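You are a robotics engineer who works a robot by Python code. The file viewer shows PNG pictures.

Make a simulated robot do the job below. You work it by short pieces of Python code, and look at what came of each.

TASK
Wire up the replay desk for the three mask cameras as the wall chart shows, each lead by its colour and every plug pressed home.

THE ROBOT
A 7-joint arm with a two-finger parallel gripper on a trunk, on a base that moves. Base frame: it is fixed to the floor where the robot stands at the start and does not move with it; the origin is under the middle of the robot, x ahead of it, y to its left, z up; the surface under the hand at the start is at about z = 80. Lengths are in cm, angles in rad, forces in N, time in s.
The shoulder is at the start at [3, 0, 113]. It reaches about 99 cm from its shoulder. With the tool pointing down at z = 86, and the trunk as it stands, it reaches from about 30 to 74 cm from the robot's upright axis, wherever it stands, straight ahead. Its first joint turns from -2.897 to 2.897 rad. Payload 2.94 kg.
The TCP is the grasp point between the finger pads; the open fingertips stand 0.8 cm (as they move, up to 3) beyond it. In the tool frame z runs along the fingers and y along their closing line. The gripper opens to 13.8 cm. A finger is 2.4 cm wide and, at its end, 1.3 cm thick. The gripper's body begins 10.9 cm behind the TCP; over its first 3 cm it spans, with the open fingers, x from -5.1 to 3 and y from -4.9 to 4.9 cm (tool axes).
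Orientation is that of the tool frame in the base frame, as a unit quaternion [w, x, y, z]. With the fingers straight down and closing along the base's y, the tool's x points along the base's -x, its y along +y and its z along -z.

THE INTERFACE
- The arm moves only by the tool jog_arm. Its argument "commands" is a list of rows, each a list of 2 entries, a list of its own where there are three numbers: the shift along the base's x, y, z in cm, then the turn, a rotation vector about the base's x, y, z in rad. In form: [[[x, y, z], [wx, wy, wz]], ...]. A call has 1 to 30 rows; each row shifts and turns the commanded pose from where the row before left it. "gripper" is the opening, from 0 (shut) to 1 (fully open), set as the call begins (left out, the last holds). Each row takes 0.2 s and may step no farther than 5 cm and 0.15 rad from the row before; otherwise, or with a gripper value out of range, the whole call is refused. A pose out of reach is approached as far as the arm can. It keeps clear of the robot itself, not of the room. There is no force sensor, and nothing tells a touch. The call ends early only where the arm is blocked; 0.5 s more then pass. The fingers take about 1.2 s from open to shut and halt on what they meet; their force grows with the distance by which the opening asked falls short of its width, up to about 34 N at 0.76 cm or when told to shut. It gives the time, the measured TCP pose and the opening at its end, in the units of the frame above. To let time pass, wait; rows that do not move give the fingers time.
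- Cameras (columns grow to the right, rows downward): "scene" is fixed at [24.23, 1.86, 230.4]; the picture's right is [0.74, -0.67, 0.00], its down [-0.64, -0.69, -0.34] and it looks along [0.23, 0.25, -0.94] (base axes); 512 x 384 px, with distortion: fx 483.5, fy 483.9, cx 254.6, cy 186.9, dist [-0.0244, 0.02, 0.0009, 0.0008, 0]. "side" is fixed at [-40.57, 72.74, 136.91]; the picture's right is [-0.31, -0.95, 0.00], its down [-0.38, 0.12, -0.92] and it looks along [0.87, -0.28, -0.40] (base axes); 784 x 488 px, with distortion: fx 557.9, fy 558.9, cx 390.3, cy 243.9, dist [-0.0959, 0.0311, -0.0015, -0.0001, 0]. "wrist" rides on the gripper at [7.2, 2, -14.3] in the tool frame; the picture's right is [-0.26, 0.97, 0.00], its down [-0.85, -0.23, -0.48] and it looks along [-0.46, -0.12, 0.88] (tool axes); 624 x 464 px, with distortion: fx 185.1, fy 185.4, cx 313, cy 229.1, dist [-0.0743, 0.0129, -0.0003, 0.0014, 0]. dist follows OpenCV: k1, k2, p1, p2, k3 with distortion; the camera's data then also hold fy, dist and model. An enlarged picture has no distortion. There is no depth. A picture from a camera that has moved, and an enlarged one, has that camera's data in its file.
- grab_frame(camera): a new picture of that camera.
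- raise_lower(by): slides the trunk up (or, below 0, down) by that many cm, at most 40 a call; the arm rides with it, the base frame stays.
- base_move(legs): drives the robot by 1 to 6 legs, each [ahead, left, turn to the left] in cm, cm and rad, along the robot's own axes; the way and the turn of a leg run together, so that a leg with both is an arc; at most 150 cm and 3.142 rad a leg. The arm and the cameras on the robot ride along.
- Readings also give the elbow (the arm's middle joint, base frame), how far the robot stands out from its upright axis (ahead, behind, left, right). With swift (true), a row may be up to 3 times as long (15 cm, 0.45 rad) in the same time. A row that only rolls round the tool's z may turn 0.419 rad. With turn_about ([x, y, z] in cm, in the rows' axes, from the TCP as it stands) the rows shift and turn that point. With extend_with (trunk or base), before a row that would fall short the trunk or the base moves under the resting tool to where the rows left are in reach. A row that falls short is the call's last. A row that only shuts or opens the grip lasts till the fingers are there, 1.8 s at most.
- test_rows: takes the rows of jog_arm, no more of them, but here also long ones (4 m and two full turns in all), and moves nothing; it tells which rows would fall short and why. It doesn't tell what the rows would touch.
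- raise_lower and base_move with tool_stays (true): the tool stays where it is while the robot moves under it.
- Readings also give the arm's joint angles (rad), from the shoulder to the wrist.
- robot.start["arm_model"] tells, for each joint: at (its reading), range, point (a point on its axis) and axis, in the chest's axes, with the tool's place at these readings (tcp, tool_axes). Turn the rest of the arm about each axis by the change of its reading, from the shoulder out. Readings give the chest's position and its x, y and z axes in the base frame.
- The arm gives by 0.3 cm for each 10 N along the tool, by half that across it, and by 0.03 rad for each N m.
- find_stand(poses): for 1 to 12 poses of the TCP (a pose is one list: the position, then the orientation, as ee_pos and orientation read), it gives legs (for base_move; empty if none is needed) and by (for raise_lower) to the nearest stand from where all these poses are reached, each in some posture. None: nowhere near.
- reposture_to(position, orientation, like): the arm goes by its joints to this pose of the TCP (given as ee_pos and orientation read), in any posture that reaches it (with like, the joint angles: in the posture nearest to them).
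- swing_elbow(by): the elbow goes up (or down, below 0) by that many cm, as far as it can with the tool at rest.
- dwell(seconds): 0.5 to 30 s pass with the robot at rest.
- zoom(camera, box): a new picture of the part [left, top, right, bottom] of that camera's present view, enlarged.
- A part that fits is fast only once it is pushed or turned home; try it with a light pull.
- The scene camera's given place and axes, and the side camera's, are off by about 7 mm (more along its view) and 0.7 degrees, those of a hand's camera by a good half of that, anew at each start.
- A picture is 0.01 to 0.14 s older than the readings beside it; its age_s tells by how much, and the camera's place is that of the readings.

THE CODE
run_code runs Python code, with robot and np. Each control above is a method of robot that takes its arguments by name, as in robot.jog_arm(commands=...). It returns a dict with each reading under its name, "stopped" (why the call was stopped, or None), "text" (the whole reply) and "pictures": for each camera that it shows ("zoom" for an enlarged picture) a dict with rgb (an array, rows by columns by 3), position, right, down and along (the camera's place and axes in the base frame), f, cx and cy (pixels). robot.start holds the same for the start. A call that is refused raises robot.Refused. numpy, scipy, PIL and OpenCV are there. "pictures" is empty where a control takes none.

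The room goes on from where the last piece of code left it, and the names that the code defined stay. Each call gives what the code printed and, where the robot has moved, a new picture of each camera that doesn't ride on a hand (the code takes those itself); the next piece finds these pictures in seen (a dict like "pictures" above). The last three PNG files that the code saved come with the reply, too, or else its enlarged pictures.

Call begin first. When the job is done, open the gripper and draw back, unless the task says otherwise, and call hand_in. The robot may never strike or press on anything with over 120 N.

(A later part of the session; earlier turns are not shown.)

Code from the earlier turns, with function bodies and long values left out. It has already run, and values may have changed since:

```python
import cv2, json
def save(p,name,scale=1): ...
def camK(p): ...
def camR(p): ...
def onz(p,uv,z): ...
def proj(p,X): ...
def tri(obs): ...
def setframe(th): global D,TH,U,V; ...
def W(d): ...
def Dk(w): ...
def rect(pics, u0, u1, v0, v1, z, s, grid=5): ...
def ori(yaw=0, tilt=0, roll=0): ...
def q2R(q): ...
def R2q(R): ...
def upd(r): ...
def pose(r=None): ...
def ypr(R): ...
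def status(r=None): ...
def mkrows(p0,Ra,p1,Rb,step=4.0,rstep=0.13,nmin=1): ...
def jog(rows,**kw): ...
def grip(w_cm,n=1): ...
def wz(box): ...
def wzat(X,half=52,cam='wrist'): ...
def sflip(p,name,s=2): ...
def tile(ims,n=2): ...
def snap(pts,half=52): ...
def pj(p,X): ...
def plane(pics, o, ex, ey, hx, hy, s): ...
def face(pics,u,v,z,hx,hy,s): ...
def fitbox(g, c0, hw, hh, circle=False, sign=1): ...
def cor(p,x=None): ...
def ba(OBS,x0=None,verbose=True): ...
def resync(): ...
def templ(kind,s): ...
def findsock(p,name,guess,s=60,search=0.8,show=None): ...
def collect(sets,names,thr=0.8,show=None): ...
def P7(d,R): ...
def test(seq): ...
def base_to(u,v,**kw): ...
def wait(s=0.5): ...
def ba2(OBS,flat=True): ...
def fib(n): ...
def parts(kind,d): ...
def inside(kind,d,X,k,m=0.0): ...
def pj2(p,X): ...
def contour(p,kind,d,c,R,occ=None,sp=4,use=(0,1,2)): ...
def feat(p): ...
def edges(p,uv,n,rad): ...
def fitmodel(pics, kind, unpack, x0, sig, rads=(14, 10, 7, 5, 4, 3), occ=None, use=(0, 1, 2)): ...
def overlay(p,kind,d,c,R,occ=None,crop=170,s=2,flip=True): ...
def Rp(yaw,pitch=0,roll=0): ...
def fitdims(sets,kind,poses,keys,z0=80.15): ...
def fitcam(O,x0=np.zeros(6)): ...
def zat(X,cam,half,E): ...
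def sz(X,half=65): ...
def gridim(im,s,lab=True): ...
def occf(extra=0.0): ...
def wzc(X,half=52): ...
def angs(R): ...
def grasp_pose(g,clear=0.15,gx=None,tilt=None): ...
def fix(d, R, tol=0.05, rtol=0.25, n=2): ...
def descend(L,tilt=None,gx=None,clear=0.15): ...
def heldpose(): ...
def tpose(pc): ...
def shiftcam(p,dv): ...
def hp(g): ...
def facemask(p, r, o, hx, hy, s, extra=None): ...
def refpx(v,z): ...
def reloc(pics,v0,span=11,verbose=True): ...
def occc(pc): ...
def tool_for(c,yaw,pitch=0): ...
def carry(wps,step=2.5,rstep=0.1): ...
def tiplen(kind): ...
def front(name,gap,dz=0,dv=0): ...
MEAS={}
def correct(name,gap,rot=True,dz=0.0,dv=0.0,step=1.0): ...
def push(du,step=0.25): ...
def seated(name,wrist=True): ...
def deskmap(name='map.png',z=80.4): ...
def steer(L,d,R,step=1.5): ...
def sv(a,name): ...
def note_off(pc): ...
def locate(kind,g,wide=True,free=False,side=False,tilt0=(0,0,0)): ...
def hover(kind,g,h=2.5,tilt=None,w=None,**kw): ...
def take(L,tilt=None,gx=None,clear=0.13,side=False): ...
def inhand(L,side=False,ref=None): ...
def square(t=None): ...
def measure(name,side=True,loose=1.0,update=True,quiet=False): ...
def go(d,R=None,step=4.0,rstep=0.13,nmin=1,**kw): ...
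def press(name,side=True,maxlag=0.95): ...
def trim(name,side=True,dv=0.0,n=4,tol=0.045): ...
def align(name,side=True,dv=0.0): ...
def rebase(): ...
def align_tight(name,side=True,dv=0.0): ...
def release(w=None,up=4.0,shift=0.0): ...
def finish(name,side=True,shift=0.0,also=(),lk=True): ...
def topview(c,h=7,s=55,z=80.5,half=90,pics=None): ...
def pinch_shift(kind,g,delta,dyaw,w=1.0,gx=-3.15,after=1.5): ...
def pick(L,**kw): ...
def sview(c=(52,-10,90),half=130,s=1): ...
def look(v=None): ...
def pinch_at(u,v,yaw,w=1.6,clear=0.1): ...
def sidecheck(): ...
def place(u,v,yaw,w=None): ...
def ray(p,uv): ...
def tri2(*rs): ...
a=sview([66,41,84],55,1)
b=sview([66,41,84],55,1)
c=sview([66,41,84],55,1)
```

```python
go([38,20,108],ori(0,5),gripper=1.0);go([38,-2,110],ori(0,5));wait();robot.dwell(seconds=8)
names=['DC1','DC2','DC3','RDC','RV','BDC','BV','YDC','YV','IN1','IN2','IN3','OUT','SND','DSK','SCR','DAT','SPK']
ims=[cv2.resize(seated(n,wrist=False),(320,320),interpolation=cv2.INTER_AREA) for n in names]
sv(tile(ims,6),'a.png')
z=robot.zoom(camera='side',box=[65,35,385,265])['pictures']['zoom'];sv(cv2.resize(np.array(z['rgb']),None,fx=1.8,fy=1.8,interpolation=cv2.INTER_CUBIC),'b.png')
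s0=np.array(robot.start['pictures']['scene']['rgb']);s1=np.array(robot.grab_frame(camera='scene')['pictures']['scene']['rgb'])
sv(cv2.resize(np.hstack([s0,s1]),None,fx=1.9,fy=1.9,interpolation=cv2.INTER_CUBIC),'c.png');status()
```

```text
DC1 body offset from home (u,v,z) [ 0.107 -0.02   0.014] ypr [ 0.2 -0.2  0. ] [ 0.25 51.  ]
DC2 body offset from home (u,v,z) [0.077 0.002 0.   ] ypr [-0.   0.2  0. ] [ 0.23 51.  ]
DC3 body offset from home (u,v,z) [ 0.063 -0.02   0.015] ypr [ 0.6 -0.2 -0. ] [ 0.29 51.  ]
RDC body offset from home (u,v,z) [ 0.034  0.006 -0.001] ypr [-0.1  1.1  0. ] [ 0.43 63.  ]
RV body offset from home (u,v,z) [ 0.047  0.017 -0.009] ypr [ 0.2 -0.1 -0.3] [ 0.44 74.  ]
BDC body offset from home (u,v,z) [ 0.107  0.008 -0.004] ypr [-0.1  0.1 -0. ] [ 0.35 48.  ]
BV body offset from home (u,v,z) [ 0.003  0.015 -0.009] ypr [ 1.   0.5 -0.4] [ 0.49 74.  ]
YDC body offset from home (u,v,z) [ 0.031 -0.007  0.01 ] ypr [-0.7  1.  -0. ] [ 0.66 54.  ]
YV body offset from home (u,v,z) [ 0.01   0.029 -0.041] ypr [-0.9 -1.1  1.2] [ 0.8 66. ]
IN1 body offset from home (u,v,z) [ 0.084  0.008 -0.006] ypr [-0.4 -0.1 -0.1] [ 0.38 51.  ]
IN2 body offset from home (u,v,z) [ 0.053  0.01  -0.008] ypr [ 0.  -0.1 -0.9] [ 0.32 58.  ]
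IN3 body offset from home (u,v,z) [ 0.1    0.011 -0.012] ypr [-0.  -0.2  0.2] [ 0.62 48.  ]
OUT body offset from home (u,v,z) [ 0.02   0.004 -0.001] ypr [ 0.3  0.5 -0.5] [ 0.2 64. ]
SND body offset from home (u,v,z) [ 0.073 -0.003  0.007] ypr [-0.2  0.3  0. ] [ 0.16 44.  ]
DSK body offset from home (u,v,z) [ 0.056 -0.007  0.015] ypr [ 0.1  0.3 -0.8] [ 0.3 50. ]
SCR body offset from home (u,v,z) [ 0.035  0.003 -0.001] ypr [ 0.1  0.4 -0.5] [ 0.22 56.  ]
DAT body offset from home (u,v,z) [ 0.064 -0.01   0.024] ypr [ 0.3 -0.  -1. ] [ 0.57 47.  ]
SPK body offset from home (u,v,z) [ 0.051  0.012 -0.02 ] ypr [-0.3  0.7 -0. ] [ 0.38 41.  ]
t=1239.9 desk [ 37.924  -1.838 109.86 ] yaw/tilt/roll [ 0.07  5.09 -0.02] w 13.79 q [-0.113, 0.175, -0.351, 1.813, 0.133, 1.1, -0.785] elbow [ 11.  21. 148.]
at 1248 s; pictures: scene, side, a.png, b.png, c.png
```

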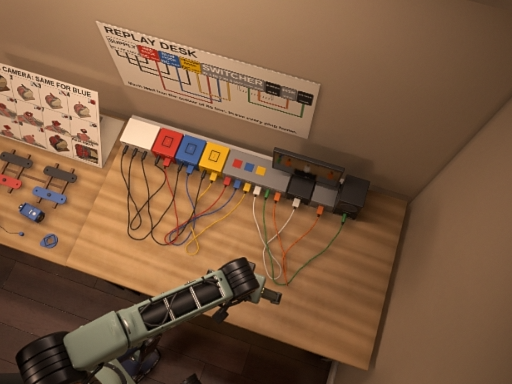

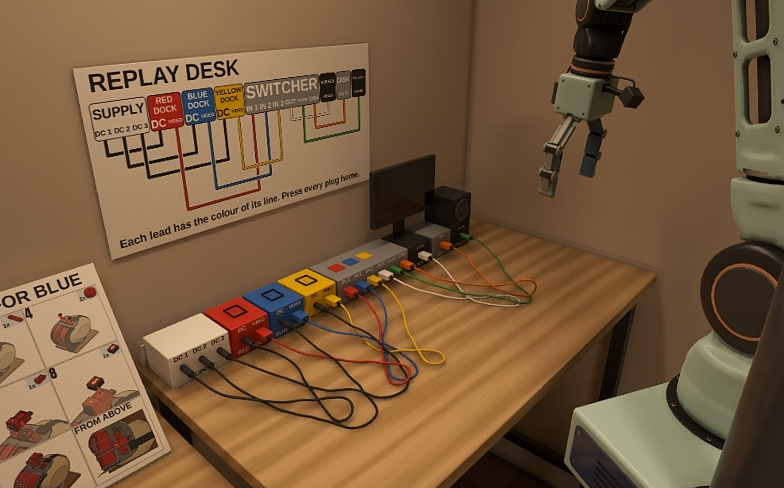

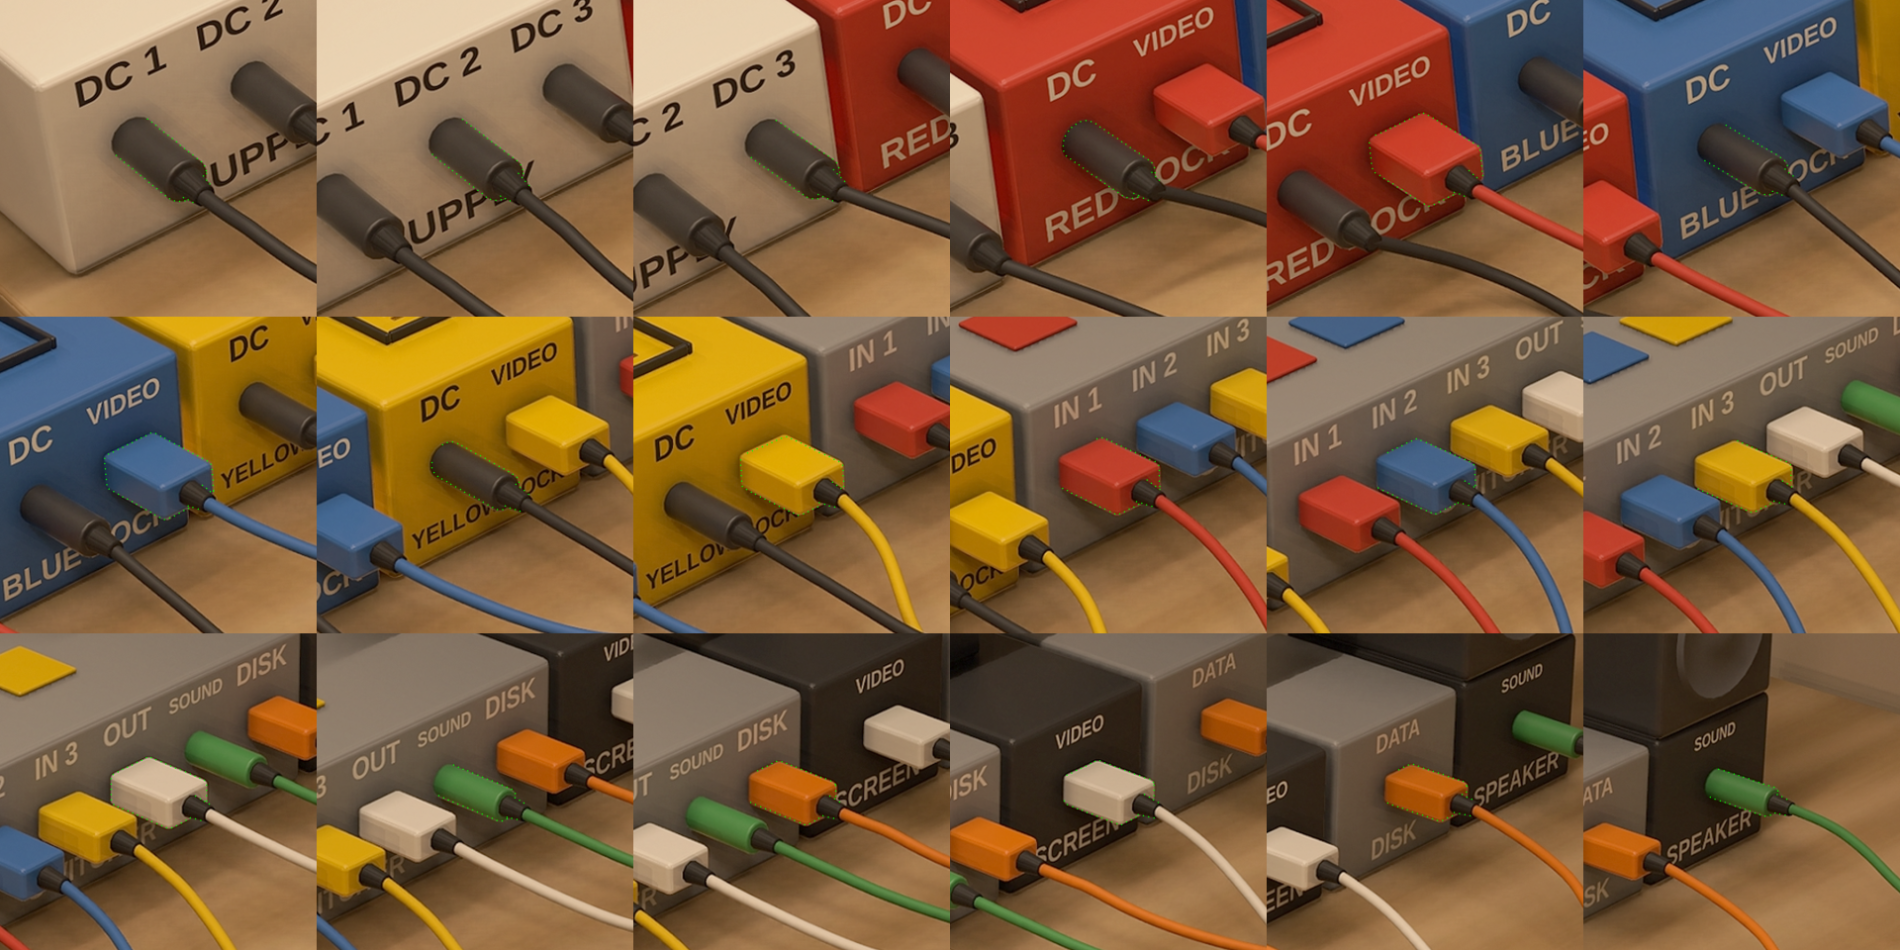

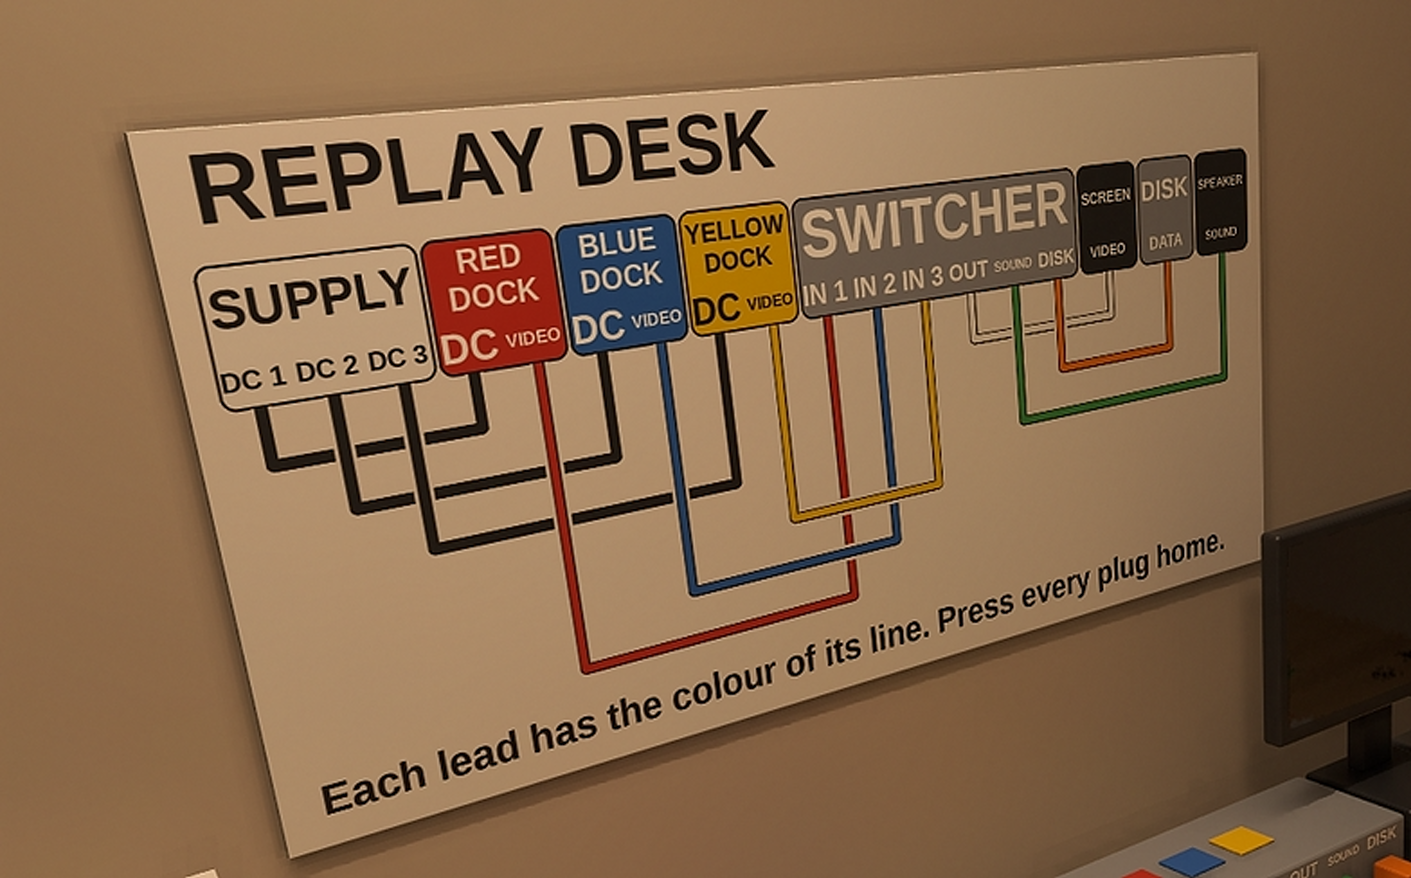

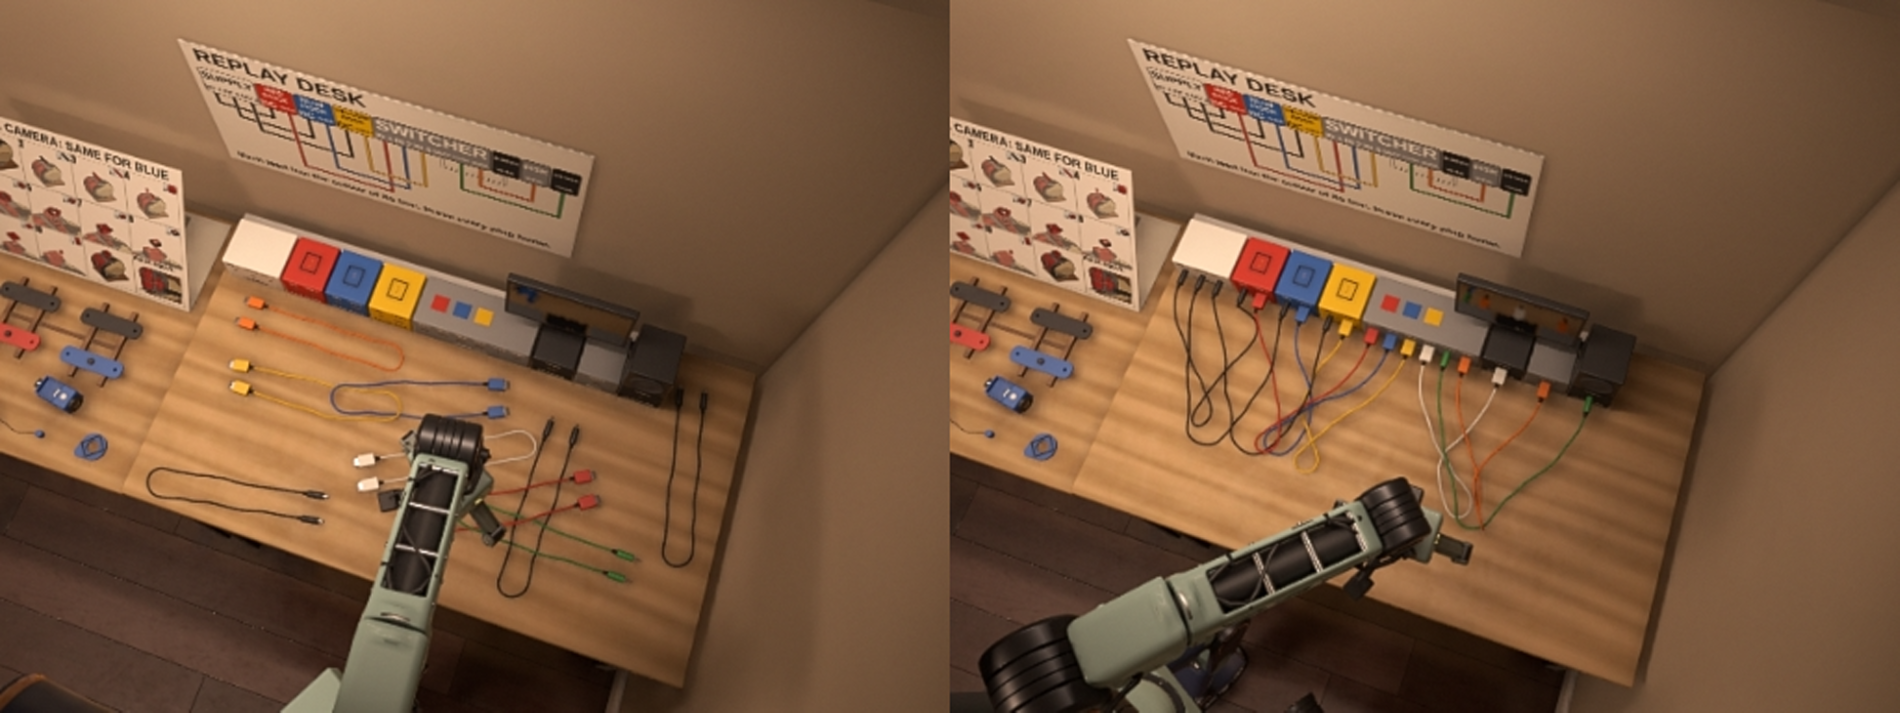

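Request:
hand_in()

```text
Handed in.
```

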